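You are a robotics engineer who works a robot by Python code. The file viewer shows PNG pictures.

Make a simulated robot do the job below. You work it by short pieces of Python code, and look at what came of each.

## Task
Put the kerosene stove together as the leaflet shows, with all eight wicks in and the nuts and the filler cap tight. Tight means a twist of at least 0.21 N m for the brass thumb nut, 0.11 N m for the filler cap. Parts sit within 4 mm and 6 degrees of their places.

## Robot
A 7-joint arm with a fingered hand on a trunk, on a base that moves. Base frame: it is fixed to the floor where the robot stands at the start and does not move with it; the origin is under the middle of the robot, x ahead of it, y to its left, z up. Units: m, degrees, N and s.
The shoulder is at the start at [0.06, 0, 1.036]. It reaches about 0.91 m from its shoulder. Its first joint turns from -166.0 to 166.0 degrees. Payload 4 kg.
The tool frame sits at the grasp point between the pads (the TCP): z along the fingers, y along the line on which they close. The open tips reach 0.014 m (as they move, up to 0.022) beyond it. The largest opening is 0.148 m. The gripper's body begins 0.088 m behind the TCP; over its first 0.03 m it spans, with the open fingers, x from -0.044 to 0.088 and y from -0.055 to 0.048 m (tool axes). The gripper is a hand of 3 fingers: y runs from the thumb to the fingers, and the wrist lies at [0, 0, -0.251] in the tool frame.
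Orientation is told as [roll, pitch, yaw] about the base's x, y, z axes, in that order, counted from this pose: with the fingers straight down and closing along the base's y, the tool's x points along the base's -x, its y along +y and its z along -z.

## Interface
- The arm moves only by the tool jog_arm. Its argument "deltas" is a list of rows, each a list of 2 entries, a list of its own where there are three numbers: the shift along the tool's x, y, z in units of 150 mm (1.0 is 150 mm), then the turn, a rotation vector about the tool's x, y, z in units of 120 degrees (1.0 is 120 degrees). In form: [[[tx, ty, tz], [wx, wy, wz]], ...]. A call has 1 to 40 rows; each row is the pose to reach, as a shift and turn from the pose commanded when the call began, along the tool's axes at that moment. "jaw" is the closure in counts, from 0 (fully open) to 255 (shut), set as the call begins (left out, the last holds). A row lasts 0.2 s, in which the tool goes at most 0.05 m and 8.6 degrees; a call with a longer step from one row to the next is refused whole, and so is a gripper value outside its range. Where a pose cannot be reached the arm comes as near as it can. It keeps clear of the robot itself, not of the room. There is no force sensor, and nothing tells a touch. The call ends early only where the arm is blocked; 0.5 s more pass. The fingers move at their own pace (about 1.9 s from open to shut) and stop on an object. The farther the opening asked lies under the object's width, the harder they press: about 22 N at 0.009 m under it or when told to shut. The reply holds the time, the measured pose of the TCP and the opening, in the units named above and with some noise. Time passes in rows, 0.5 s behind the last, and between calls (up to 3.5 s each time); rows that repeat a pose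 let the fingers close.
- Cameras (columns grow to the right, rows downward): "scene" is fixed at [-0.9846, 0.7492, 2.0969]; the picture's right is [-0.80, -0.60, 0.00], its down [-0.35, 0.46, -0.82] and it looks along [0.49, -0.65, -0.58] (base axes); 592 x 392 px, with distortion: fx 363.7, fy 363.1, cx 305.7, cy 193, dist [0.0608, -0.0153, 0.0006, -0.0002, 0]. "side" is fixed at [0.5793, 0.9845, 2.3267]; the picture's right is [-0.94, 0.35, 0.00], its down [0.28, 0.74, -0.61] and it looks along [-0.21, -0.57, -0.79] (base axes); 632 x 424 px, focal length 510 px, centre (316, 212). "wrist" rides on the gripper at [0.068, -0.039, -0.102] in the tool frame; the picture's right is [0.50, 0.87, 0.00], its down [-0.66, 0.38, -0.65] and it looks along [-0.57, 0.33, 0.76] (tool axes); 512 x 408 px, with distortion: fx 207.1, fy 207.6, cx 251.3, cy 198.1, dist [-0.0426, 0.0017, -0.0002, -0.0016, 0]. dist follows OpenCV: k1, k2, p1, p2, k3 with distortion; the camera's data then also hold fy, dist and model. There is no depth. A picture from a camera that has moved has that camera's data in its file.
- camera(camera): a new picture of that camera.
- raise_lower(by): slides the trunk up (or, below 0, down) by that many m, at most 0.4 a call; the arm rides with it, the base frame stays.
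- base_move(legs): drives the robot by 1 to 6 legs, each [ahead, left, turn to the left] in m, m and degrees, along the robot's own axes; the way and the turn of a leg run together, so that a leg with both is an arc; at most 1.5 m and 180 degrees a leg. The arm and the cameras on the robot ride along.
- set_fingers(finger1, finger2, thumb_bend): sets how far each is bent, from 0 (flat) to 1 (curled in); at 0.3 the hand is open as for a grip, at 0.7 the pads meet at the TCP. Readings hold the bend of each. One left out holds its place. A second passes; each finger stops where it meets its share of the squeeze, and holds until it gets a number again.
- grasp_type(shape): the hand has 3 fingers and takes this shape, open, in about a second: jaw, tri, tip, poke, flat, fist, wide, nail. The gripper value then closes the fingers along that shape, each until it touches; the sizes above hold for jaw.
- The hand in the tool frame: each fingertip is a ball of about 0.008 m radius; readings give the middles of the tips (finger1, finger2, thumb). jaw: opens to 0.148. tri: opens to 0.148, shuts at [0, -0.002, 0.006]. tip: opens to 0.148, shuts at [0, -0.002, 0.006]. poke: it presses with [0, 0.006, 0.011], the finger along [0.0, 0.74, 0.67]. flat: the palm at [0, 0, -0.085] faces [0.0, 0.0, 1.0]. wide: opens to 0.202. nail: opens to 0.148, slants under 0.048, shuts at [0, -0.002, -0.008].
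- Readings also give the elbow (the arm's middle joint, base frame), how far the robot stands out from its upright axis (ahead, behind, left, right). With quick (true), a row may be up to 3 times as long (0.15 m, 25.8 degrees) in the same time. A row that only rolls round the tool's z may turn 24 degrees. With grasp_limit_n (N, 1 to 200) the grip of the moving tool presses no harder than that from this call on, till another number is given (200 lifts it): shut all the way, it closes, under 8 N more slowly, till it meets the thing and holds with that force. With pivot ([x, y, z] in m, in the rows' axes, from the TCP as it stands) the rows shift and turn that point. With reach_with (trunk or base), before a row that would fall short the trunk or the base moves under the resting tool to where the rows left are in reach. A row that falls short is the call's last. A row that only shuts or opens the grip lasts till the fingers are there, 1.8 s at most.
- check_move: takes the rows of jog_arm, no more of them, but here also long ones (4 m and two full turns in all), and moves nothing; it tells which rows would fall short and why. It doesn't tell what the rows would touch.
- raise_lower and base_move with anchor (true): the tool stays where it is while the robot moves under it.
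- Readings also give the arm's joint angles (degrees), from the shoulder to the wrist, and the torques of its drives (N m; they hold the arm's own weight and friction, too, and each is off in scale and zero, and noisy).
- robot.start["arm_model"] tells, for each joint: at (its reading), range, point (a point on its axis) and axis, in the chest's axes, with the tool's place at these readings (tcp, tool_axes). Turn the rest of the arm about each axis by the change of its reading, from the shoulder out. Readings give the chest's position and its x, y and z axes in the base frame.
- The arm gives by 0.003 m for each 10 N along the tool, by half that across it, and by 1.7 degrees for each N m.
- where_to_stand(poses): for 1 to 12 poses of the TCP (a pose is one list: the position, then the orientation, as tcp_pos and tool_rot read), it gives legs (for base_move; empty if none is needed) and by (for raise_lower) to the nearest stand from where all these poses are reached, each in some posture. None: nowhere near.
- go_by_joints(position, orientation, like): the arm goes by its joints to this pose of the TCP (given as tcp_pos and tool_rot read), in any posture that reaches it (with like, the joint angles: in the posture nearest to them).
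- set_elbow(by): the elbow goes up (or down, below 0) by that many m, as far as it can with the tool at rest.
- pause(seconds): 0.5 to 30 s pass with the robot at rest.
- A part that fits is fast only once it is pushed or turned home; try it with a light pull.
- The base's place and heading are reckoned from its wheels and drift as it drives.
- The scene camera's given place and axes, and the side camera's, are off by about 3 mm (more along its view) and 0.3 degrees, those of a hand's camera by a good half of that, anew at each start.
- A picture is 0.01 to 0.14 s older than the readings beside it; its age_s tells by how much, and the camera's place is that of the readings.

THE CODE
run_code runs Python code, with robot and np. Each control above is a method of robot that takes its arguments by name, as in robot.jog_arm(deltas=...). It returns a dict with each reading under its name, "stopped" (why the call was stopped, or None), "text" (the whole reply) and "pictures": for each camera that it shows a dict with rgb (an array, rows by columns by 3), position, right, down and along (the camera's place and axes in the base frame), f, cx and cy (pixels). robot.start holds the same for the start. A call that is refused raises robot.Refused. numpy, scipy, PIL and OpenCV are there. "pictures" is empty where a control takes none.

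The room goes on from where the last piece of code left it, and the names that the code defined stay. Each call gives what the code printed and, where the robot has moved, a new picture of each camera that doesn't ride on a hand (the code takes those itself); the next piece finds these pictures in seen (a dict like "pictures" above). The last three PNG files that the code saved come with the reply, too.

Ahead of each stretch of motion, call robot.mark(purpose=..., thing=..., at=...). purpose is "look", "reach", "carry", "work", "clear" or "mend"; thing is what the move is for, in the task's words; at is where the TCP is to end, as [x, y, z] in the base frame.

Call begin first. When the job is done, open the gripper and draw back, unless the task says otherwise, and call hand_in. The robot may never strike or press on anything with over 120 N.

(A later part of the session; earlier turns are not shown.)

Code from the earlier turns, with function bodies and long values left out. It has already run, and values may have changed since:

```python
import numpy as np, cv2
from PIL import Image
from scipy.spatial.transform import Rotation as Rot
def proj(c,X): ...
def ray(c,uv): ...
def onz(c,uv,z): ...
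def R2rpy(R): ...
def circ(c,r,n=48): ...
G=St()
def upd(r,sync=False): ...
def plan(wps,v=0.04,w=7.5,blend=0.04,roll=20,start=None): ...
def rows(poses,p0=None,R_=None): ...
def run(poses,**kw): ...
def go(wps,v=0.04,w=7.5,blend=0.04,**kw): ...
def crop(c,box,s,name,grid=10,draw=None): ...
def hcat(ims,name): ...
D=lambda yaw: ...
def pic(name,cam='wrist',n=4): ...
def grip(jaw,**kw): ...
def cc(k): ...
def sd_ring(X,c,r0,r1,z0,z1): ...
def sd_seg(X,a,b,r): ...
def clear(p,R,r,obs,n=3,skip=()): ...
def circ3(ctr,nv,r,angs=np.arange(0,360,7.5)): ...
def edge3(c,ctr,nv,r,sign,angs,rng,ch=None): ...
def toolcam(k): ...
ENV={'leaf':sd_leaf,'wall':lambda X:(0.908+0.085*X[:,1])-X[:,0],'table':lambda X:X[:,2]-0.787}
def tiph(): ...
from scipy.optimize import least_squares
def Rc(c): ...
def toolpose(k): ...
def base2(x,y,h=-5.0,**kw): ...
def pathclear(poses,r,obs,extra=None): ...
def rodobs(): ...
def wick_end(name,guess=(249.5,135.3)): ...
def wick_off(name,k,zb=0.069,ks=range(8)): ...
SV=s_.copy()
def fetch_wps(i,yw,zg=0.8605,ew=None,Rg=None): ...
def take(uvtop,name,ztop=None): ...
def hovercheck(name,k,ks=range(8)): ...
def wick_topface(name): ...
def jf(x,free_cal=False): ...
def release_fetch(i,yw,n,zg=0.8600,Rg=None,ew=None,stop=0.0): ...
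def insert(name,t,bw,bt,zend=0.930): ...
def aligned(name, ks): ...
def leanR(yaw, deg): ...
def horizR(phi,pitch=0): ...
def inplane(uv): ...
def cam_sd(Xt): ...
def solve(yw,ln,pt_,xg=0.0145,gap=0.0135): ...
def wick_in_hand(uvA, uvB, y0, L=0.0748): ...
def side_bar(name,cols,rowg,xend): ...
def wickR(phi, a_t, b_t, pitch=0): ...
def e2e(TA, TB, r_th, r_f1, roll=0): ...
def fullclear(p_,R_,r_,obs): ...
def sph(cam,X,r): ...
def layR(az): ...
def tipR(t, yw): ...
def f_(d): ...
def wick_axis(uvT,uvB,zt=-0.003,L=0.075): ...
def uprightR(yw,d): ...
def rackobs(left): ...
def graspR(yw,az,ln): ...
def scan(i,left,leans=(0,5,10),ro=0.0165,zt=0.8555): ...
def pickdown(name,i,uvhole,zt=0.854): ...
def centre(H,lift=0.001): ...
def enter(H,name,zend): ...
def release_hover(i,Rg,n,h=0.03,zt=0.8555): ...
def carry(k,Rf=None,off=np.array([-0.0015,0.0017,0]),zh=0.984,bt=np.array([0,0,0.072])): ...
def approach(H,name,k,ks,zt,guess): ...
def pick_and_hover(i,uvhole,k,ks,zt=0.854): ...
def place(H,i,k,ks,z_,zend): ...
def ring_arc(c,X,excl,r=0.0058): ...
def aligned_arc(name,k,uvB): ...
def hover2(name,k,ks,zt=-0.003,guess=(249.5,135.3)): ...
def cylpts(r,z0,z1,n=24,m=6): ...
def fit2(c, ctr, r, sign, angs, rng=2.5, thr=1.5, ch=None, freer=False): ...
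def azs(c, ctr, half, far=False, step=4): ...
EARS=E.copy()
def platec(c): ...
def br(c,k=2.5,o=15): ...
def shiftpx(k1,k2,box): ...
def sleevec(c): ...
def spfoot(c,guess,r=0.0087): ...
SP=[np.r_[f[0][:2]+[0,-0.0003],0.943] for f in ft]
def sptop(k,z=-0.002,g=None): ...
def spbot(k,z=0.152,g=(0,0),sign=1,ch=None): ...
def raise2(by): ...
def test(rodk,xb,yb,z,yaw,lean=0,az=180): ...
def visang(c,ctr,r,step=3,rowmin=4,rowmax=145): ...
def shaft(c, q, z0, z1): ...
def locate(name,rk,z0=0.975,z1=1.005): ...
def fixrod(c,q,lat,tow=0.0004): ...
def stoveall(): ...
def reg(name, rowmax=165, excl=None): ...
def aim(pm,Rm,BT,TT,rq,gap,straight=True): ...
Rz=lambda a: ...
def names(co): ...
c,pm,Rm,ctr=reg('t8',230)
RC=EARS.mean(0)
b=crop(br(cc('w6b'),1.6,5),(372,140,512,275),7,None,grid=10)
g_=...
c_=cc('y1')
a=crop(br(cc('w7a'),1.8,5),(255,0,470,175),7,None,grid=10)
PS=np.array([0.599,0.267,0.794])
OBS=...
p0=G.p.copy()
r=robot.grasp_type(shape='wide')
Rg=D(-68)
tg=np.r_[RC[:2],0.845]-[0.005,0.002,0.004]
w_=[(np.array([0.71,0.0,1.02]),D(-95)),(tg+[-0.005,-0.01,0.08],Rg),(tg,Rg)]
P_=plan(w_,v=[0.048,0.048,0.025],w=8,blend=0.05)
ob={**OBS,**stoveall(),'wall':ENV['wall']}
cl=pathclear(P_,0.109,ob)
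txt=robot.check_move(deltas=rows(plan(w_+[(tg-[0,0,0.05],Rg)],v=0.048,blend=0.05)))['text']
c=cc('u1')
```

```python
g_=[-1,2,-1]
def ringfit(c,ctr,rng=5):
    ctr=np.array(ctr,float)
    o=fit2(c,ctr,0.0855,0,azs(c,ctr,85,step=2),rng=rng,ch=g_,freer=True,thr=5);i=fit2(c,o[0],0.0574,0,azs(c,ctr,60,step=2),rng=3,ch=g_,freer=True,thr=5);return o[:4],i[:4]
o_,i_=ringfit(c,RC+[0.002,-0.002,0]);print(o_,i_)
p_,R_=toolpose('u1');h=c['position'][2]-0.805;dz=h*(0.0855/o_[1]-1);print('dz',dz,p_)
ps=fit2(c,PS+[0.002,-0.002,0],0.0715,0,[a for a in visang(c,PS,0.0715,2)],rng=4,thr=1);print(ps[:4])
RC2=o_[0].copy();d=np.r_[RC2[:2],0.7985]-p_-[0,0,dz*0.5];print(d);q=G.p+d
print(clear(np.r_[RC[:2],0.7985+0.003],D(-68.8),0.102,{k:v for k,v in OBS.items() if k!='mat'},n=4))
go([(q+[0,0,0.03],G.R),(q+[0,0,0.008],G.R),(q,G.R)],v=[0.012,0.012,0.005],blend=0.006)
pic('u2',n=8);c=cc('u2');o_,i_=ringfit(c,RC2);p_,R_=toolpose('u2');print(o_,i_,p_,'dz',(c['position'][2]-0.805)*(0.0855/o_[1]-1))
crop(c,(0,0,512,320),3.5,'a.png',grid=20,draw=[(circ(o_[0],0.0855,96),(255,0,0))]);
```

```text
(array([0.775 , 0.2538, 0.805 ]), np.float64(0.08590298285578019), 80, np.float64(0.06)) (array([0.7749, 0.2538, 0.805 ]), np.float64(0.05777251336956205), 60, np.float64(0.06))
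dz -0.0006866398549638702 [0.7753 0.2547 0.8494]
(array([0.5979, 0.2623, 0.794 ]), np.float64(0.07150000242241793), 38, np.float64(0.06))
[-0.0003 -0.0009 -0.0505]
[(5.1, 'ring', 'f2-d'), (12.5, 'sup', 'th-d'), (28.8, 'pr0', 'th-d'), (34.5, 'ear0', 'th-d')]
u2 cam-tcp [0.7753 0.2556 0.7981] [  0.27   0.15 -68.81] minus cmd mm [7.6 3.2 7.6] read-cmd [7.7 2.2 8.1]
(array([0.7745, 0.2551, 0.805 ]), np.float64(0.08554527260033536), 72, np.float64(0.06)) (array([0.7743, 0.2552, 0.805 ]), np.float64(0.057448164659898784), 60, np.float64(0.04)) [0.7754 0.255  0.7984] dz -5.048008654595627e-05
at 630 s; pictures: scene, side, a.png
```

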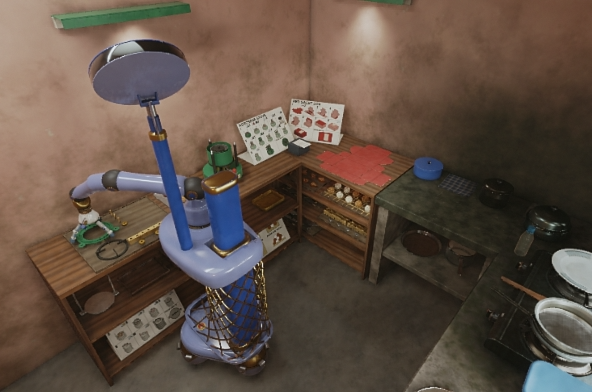

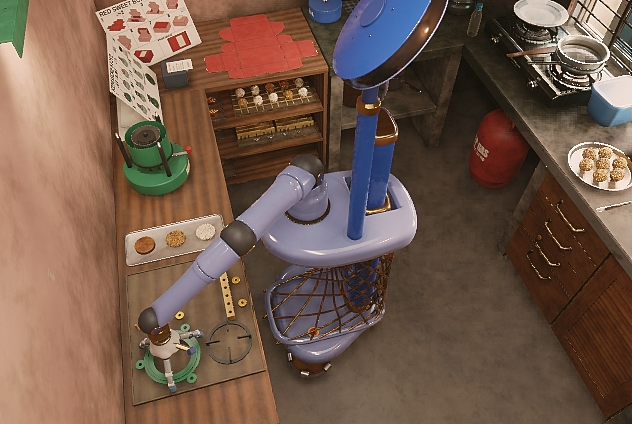

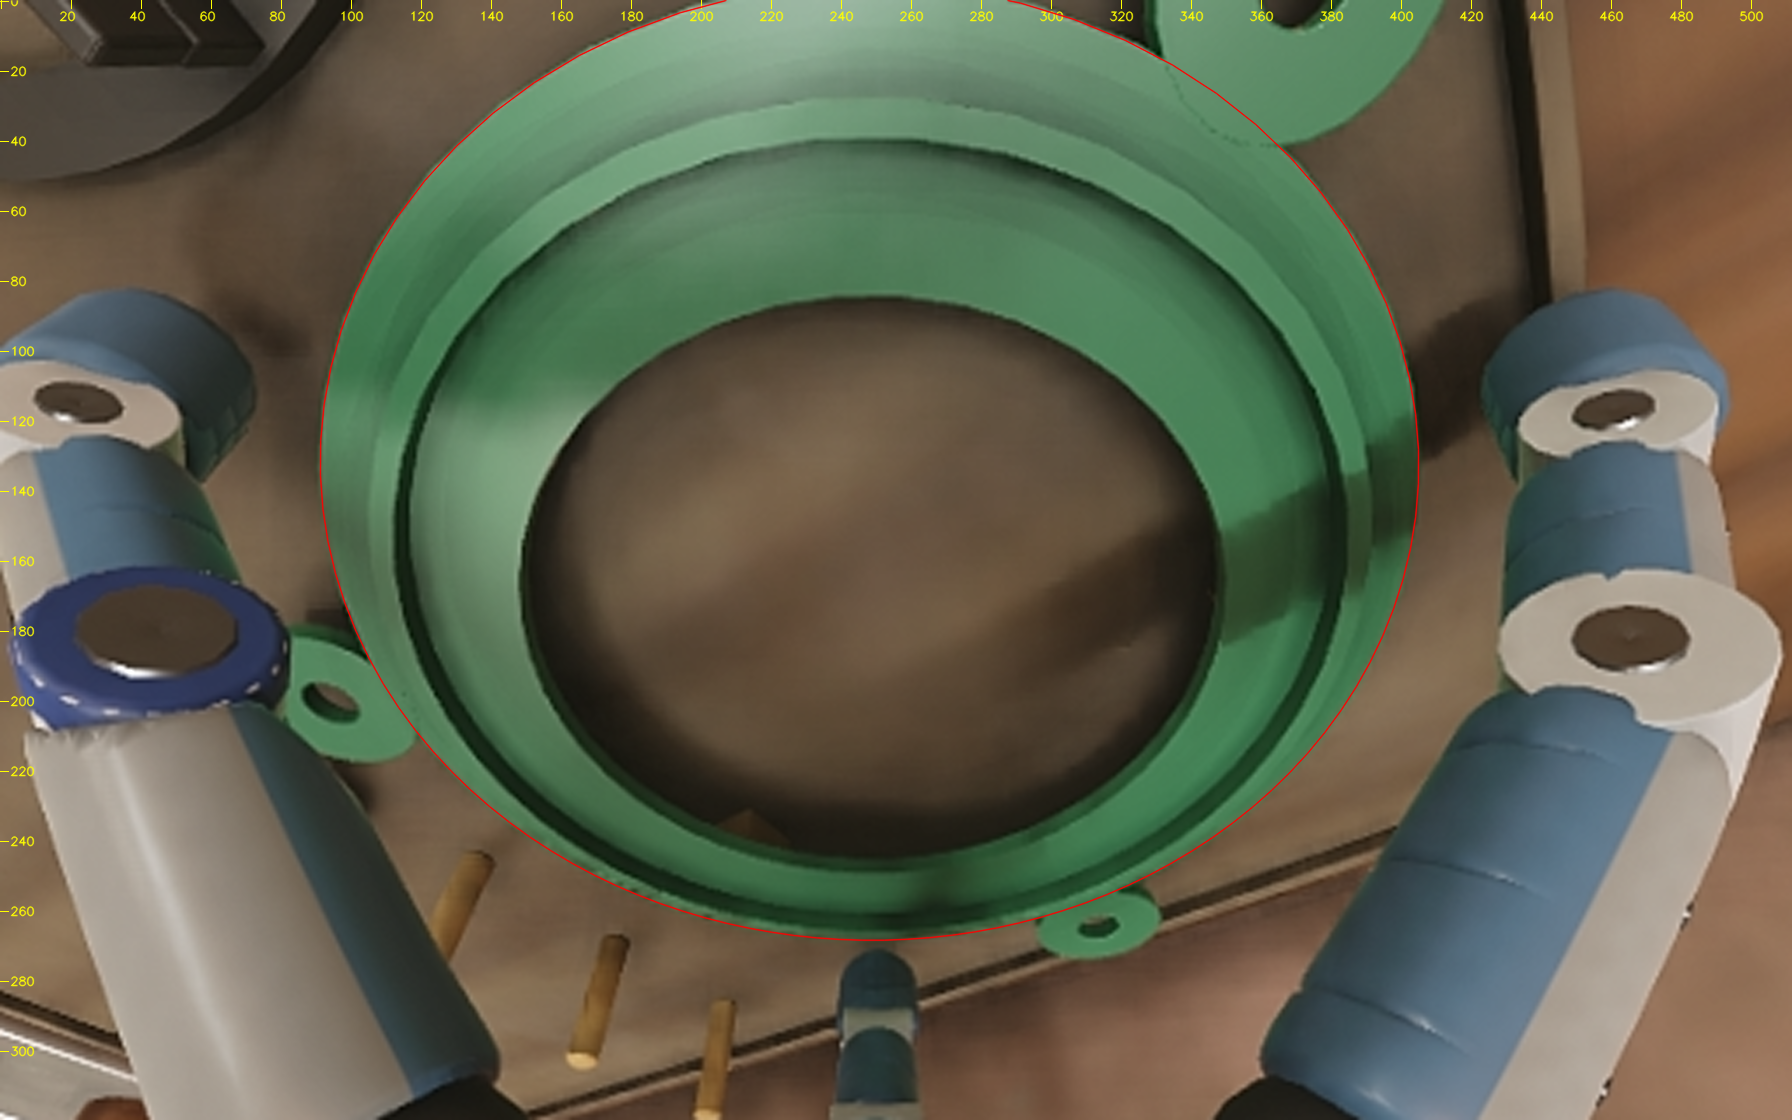

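```python
def ringpose(k,T=None,n=None):
    ct=toolcam(k);T=np.array([0,0,-0.0066]) if T is None else T
    # joint fit of outer (near side) and inner (near side) edges and the lip's inner top edge (near side)
    E=[]
    for r_,dz_,half,sg,ch in((0.0855,0,55,0,g_),(0.0574,0,75,0,g_),(0.0733,-0.005,85,1,None)):
        ctr_=T+[0,0,dz_];A_=np.array([a for a in azs(ct,ctr_,half,step=2)]);u=proj(ct,circ3(ctr_,np.array([0,0,1.]),r_,A_));A_=A_[(u[:,1]>4)&~((u[:,0]>325)&(u[:,1]<48)&(r_>0.08))]
        f_=fit2(ct,ctr_,r_,sg,A_,rng=5,ch=ch,freer=True,thr=4);E.append((f_[4],r_,dz_))
    def f(x):
        nn=np.r_[x[3:5],1];nn/=np.linalg.norm(nn);o=[]
        for u,r_,dz_ in E:
            v=ray(ct,u);c0=x[:3]+nn*dz_;t=((c0-ct['position'])@nn)/(v@nn);X=ct['position']+v*t[:,None];o.append((np.linalg.norm(X-c0,axis=1)-r_)/0.0002)
        return np.concatenate(o)
    s=least_squares(f,np.r_[T,0,0],loss='cauchy',x_scale=[1e-3]*3+[.02]*2);return s.x,round(float(np.median(np.abs(s.fun)))*0.2,2)
print(ringpose('u2'))
grip(255,grasp_limit_n=20);pic('u3',n=6);print(ringpose('u3'),toolpose('u3')[0])
robot.mark(purpose='carry',thing='top ring',at=[SV[0],SV[1],1.003])
go([(G.p+[0,0,0.022],G.R)],v=0.008)
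pic('u4',n=6);print(ringpose('u4'),G.last['fingertips'],G.last['width'])
hcat([crop(toolcam(k),(40,0,470,320),2.3,None,grid=20) for k in('u3','u4')],'a.png')
```

```text
(array([ 0.0005, -0.0008, -0.0067, -0.006 , -0.0012]), 0.07)
w 0.1696 [0.22, 0.24, 0.15] [[0.0796, 0.0458, -0.001], [-0.0778, 0.0448, 0.0012], [-0.0001, -0.0939, -0.0013]]
u3 cam-tcp [0.7756 0.2542 0.7983] [  0.33   0.03 -68.9 ] minus cmd mm [7.9 1.9 7.8] read-cmd [8.4 1.6 8.4]
(array([ 0.0018, -0.0016, -0.0066, -0.0052, -0.0033]), 0.08) [0.7759 0.254  0.7986]
u4 cam-tcp [0.7732 0.2547 0.8195] [  0.07   0.07 -68.77] minus cmd mm [5.5 2.4 7. ] read-cmd [7.  1.5 8.4]
(array([ 0.0002,  0.001 , -0.0058,  0.0159, -0.0075]), 0.28) [[0.0328, 0.0186, 0.0095], [-0.0318, 0.0176, 0.0103], [-0.0007, -0.057, 0.0103]] 0.0823
at 633 s; pictures: scene, side, a.png
```

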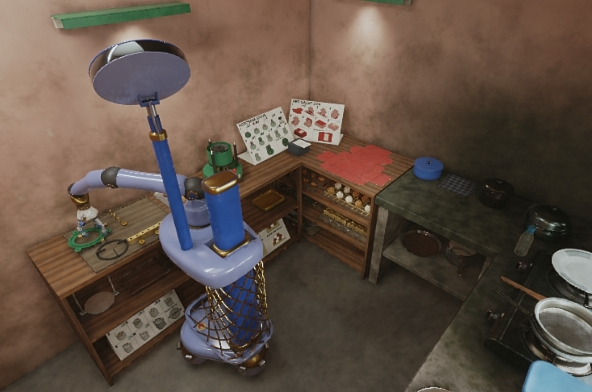

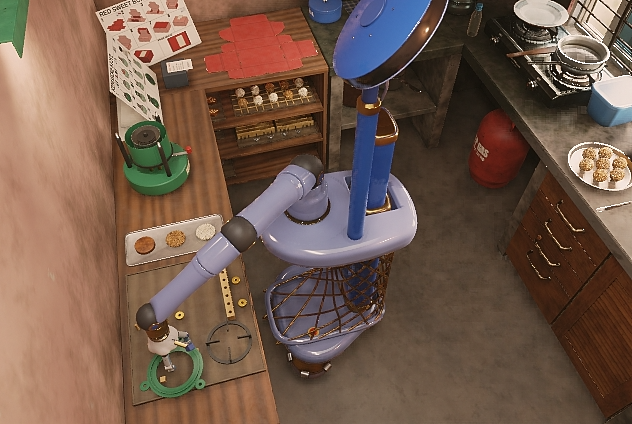

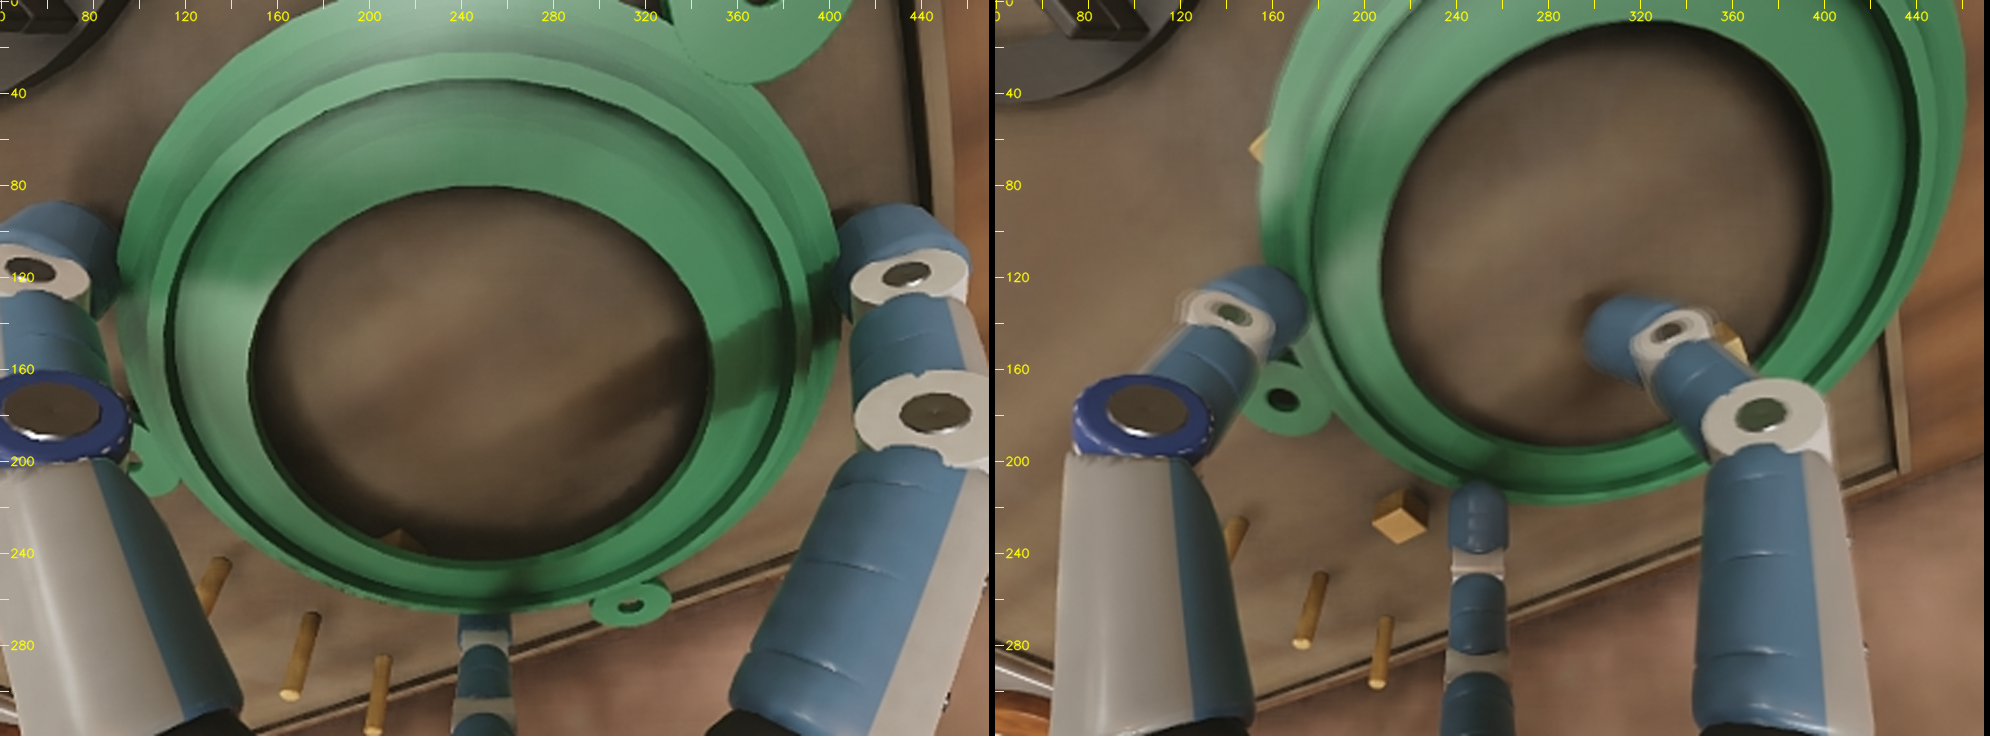

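```python
r=robot.camera(camera='wrist');print({k:r[k] for k in r if k in('fingertips','width','bend','tcp_pos','tool_rot','clock')})
if 'fingertips' in r: upd(r)
pic('u5',n=8);s=pic('sideZ5','side',n=8)
hcat([crop(cc('u5'),(0,0,512,320),2.4,None,grid=20),crop(s,(125,305,235,410),7,None)],'a.png')
```

```text
{}
u5 cam-tcp [0.7756 0.2545 0.8208] [  0.29   0.02 -68.87] minus cmd mm [7.9 2.2 8.3] read-cmd [7.  1.5 8.4]
at 635 s; pictures: none, as the robot has not moved
```

```python
crop(cc('u5'),(0,0,512,320),3.5,'a.png',grid=20);crop(s,(125,305,235,410),10,'b.png');print(r['text'][:600])
```

```text
taken
at 635 s; pictures: a.png, b.png
```

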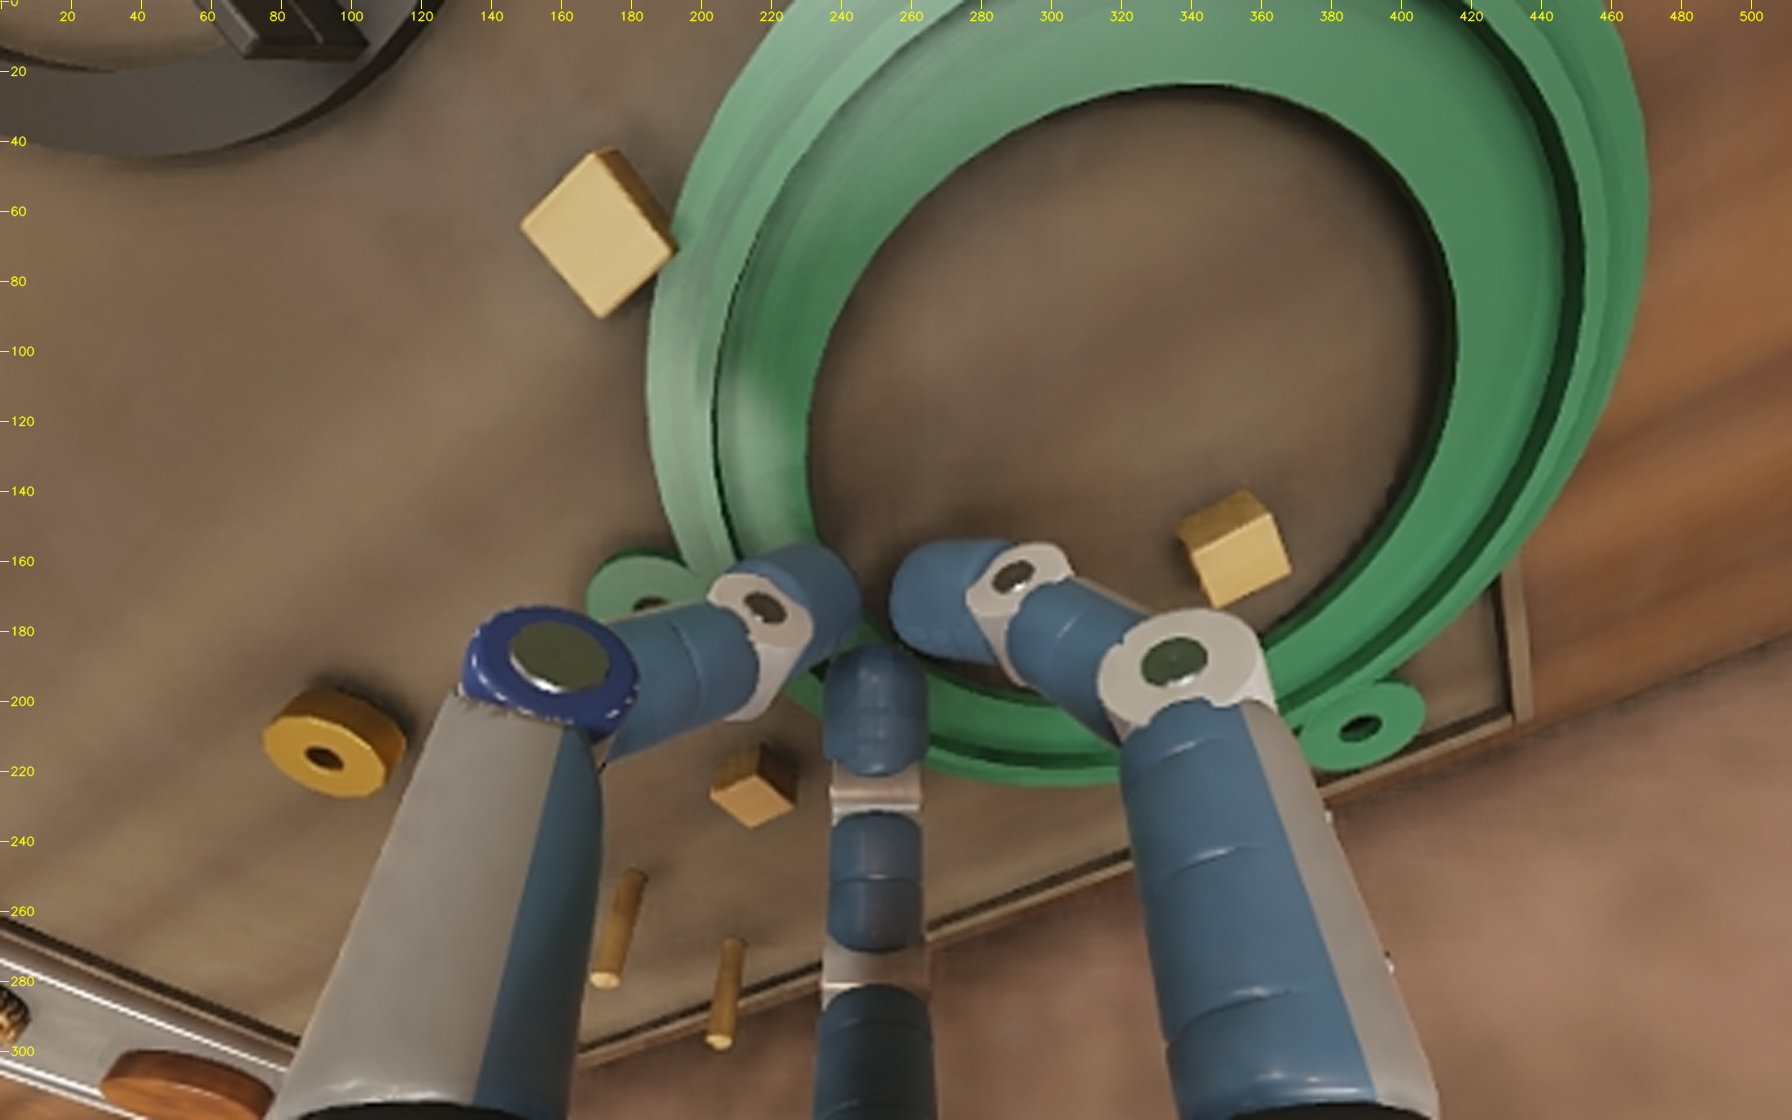

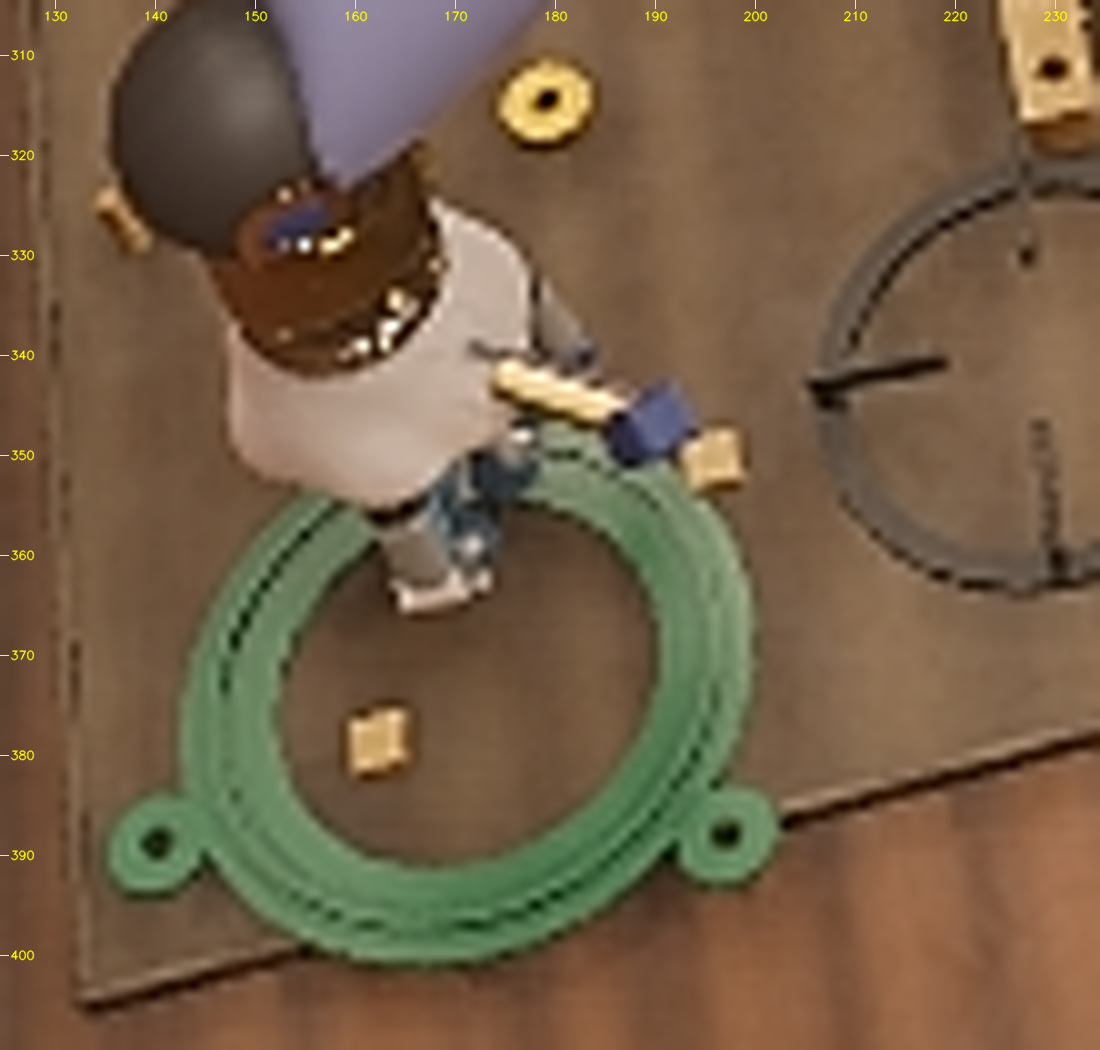

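```python
c=cc('u5')
def ring_edges(c,ctr,nv,specs,rng=3):
    E=[]
    for r_,dz_,sg,ch,mask in specs:
        A_=np.arange(0,360,2.);c0=ctr+nv*dz_;u=proj(c,circ3(c0,nv,r_,A_));A_=A_[(u[:,1]>3)&(u[:,0]<508)&(u[:,0]>3)&mask(u)]
        u,g=edge3(c,c0,nv,r_,sg,A_,rng,ch);E.append((u[g>3],r_,dz_))
    return E
def ring_solve(c,E,ctr,nv):
    def f(x):
        nn=np.r_[x[3:5],1];nn/=np.linalg.norm(nn);nn*=np.sign(nv[2]);o=[]
        for u,r_,dz_ in E:
            v=ray(c,u);c0=x[:3]+nn*dz_;t=((c0-c['position'])@nn)/(v@nn);X=c['position']+v*t[:,None];o.append((np.linalg.norm(X-c0,axis=1)-r_)/0.0002)
        return np.concatenate(o)
    s=least_squares(f,np.r_[ctr,nv[:2]/nv[2]],loss='cauchy',x_scale=[1e-3]*3+[.02]*2);nn=np.r_[s.x[3:],1];return s.x[:3],np.sign(nv[2])*nn/np.linalg.norm(nn),round(float(np.median(np.abs(s.fun)))*0.2,2)
E0=[(np.array([(340,23.6),(280,36),(245,70),(231,115),(231,148),(390,39)],float),0.0574,0),(np.array([(226,1),(200,43),(185,100),(190,148),(300,224),(470,40),(466,90),(440,148),(410,183),(456,2)],float),0.0855,0)]
ctr,nv,e_=ring_solve(c,E0,np.array([0.772,0.312,0.795]),np.array([0,0,1.]));print(ctr,nv,e_)
specs=[(0.0574,0,0,g_,lambda u:(u[:,1]<150)&(u[:,0]<370)),(0.0855,0,0,g_,lambda u:((u[:,1]<152)&~((u[:,0]<200)&(u[:,1]>55)&(u[:,1]<85)))|((u[:,0]>275)&(u[:,0]<315))|((u[:,0]>410)&(u[:,1]<185)))]
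for it in range(2):
    E=ring_edges(c,ctr,nv,specs,2);ctr,nv,e_=ring_solve(c,E,ctr,nv);print(ctr,nv,e_,np.degrees(np.arccos(nv[2])),np.degrees(np.arctan2(nv[1],nv[0])))
def onplane(c,u,p0,nn):
    v=ray(c,np.atleast_2d(np.array(u,float)));t=((p0-c['position'])@nn)/(v@nn);return c['position']+v*t[:,None]
for u in((388.3,207.5),(186,173.5)):
    X=onplane(c,u,ctr,nv)[0];print('ear',X,np.linalg.norm(X-ctr),np.degrees(np.arctan2(*(X-ctr)[1::-1])))
print('blocks',[onz(c,u,0.801).round(4) for u in((170.5,66),(354,159),(215,227))])
print('rim in/out',[onz(cc('u1'),u,z).round(4) for u,z in(((371,5),0.789),((376,5),0.792),((381,5),0.792),((411,184),0.789),((416,185),0.792))])
A=np.arange(0,360,3.)
crop(br(c,1.3,5),(160,0,490,240),5,'a.png',draw=[(circ3(ctr,nv,0.0855,A),(255,0,0)),(circ3(ctr,nv,0.0574,A),(255,0,0)),(circ3(ctr-nv*0.004,nv,0.0574,A),(255,255,0)),(circ3(ctr+nv*0.005,nv,0.0733,A),(0,0,255))]);
RGc,RGn=ctr.copy(),nv.copy()
```

```text
[0.7862 0.3023 0.7973] [-0.0252 -0.0114  0.9996] 0.37
[0.7862 0.3024 0.797 ] [-0.0052 -0.0252  0.9997] 0.07 1.4756738965216856 -101.56926934679802
[0.7862 0.3024 0.7969] [-0.0038 -0.0282  0.9996] 0.09 1.6313059839700923 -97.63427990977164
ear [0.8813 0.3204 0.7978] 0.09688541219185366 10.719786363570746
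ear [0.752  0.2112 0.7942] 0.09737459214727207 -110.54535689319547
blocks [array([0.702 , 0.2613, 0.801 ]), array([0.8136, 0.3139, 0.801 ]), array([0.8032, 0.1913, 0.801 ])]
rim in/out [array([0.7515, 0.3666, 0.789 ]), array([0.7526, 0.3678, 0.792 ]), array([0.7544, 0.3703, 0.792 ]), array([0.912 , 0.3539, 0.789 ]), array([0.913 , 0.3569, 0.792 ])]
at 635 s; pictures: a.png
```

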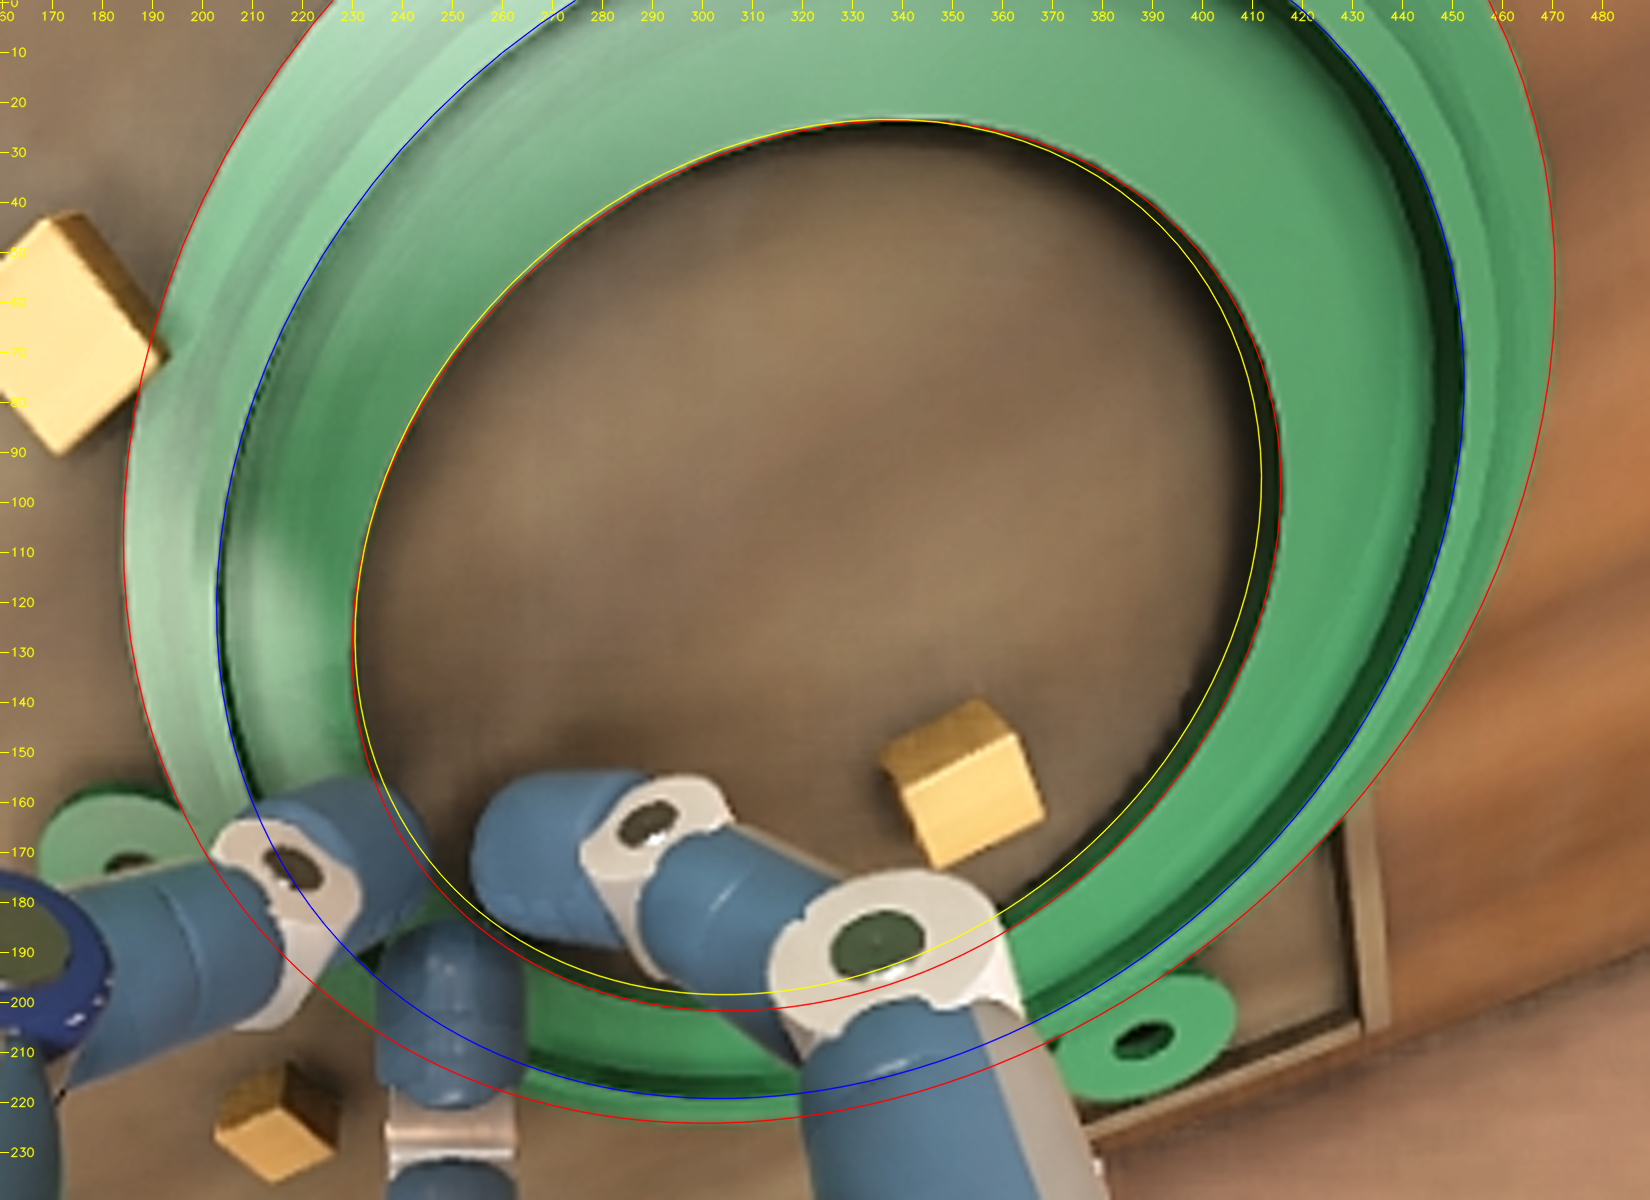

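```python
AZG=82.;eg=np.array([np.cos(np.radians(AZG)),np.sin(np.radians(AZG)),0])
GP=RGc+eg*0.0568;print(GP)
robot.mark(purpose='mend',thing='top ring',at=[GP[0],GP[1],0.803])
Rg=graspR(AZG+90-360,AZG-180,4)
bx,by=G.last['robot x, y, heading'][:2];xb,yb=0.183,0.085
tg=np.r_[GP[:2],0.84]-eg*0.006-[0.0075,0.002,0.008]-[xb-bx,yb-by,0]
print(G.p,tg)
p0=G.p.copy();Ra=G.R.copy();P_=[]
for i,f in enumerate([0,0.1,0.28,0.46,0.64,0.82,0.96,1.0]):
    P_.append((np.r_[p0[:2],tg[2]] if i else p0+[0,0,0.014],Rot.from_euler('z',-120*f,degrees=True).as_matrix()@Ra))
P_[1]=(np.r_[p0[:2],tg[2]],Rot.from_euler('z',-8,degrees=True).as_matrix()@Ra)
P_[2]=(np.r_[p0[:2],tg[2]],Rot.from_euler('z',-30,degrees=True).as_matrix()@Ra)
P_[3]=(np.r_[p0[:2],tg[2]],Rot.from_euler('z',-53,degrees=True).as_matrix()@Ra)
P_.append((tg,Rg))
txt=robot.check_move(deltas=rows(P_))['text'];print(txt);assert txt.startswith('every')
run(P_,grasp_limit_n=200)
r=robot.set_fingers(finger1=0.615,finger2=0.615,thumb_bend=0.47);upd(r);print(r['fingertips'],r['bend'])
r=base2(xb,yb+0.004,-5.0)
pic('u6',n=8);c=cc('u6')
crop(c,(0,0,512,330),3.5,'a.png',grid=20,draw=[(circ3(RGc,RGn,0.0855,A),(255,0,0)),(circ3(RGc,RGn,0.0574,A),(255,0,0))]);
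```

```text
[0.7941 0.3586 0.7969]
[0.7677 0.2523 0.8125] [0.7742 0.2453 0.832 ]
every row is in reach
fingertips at the last pose, as now bent (base frame): [[0.791, 0.241, 0.833], [0.774, 0.244, 0.833], [0.784, 0.257, 0.834]]
[[0.0208, 0.0122, 0.0053], [-0.0211, 0.013, 0.0062], [-0.0002, -0.0492, 0.0064]] [0.61, 0.61, 0.48]
base [0.1847, 0.0852, -5.5] read-cmd [5.  5.8 8.3] [-4.5, 0.5, 170.8] None
u6 cam-tcp [0.7935 0.351  0.8399] [ -4.48   0.47 170.8 ] minus cmd mm [3.2 6.2 7.9] read-cmd [5.  5.8 8.3]
at 640 s; pictures: scene, side, a.png
```

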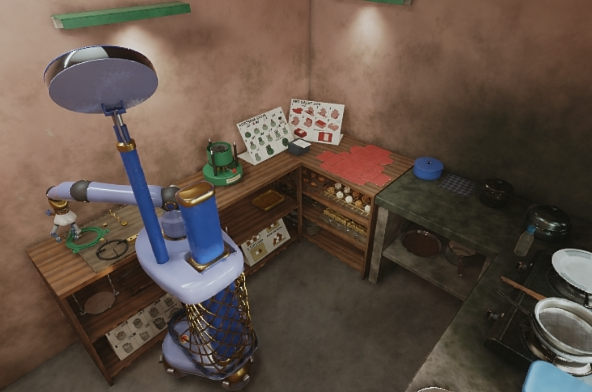

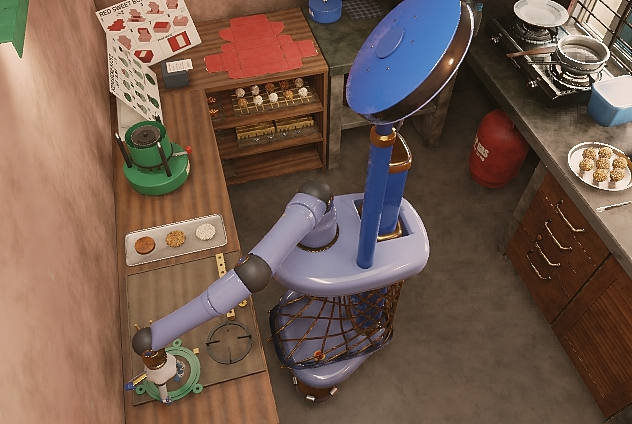

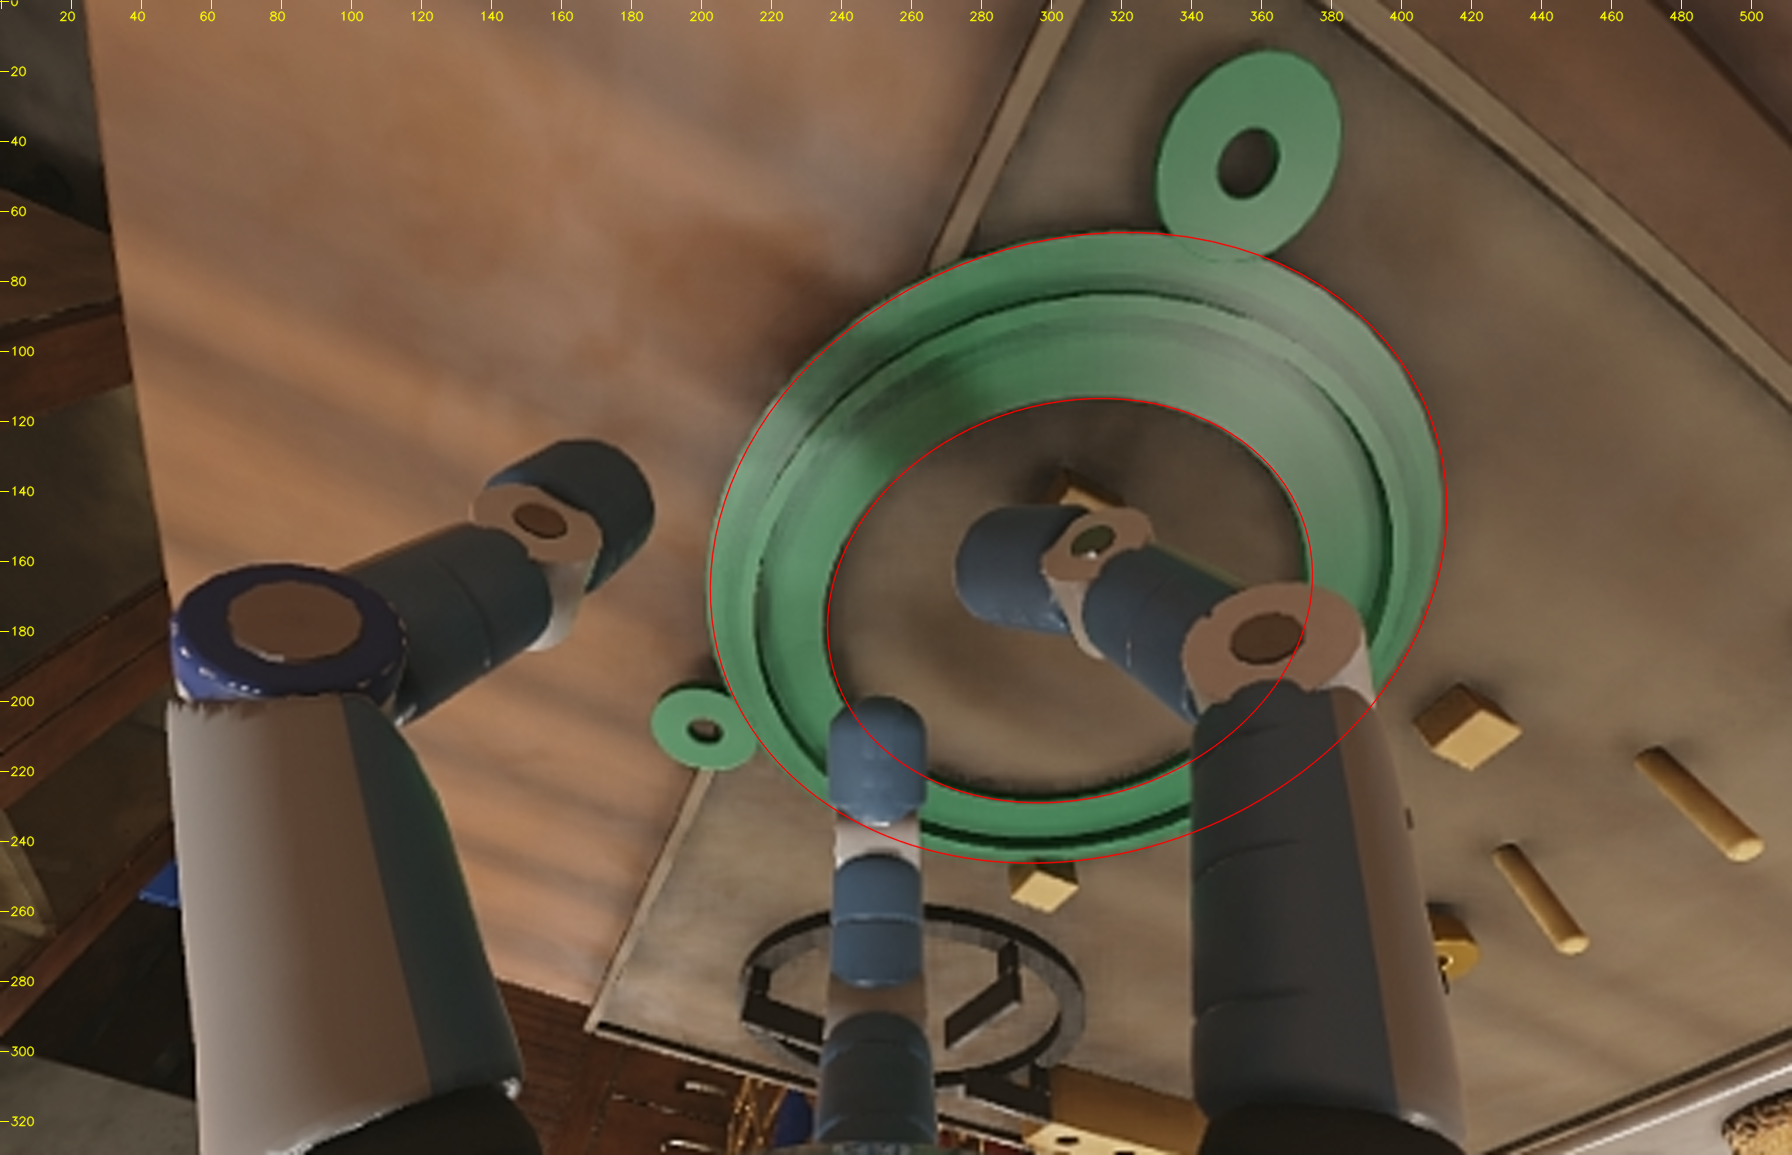

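```python
import inspect
np.set_printoptions(precision=4,suppress=True)
print({k:v for k,v in G.last.items() if k not in('pictures','text','arm_model')})
c=pic('u7');print(toolpose('u7'),G.p,R2rpy(G.R))
c=cc('u7')
crop(c,(0,0,512,408),2.5,'a.png',grid=20,draw=[(circ3(RGc,RGn,0.0574),),(circ3(RGc,RGn,0.0855),),(GP,(255,0,0))])
s=pic('s7','side');crop(s,(0,0,632,424),2,'b.png',grid=20)
print(RGc,RGn,GP,eg)
```

```text
{'stopped': None, 'clock': 639.9, 'tcp_pos': [0.7953, 0.3507, 0.8403], 'tool_rot': [-4.5, 0.5, 170.8], 'width': 0.0514, 'shape': 'fingers', 'bend': [0.61, 0.61, 0.47], 'fingertips': [[0.0208, 0.0122, 0.0053], [-0.0211, 0.013, 0.0062], [-0.0004, -0.0512, 0.0057]], 'joint angles': [-51.9, 75.7, -48.3, 61.8, 59.2, 62.2, 95.8], 'joint torques': [-0.3, -12.96, -4.03, -2.89, 0.15, -0.06, -0.03], 'elbow': [0.4914, 0.3079, 1.2166], 'trunk travel left (down, up)': [-0.592, -0.002], 'robot x, y, heading': [0.1847, 0.0852, -5.5], 'stands out': [0.68, 0.336, 0.394, 0.304], 'chest position': [0.1844, 0.0906, 1.1567], 'chest axes': [[0.9956, -0.0939, 0.0], [0.0939, 0.9956, -0.0006], [0.0001, 0.0006, 1.0]]}
u7 cam-tcp [0.7935 0.351  0.8399] [ -4.48   0.47 170.8 ] minus cmd mm [3.2 6.2 7.9] read-cmd [5.  5.8 8.3]
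(array([0.7944, 0.3509, 0.8401]), array([[ 0.9871, -0.1587,  0.0208],
       [-0.1598, -0.9842,  0.0759],
       [ 0.0084, -0.0783, -0.9969]])) [0.7903 0.3449 0.832 ] [ -4.       0.     171.3285]
[0.7862 0.3024 0.7969] [-0.0038 -0.0282  0.9996] [0.7941 0.3586 0.7969] [0.1392 0.9903 0.    ]
at 640 s; pictures: a.png, b.png
```

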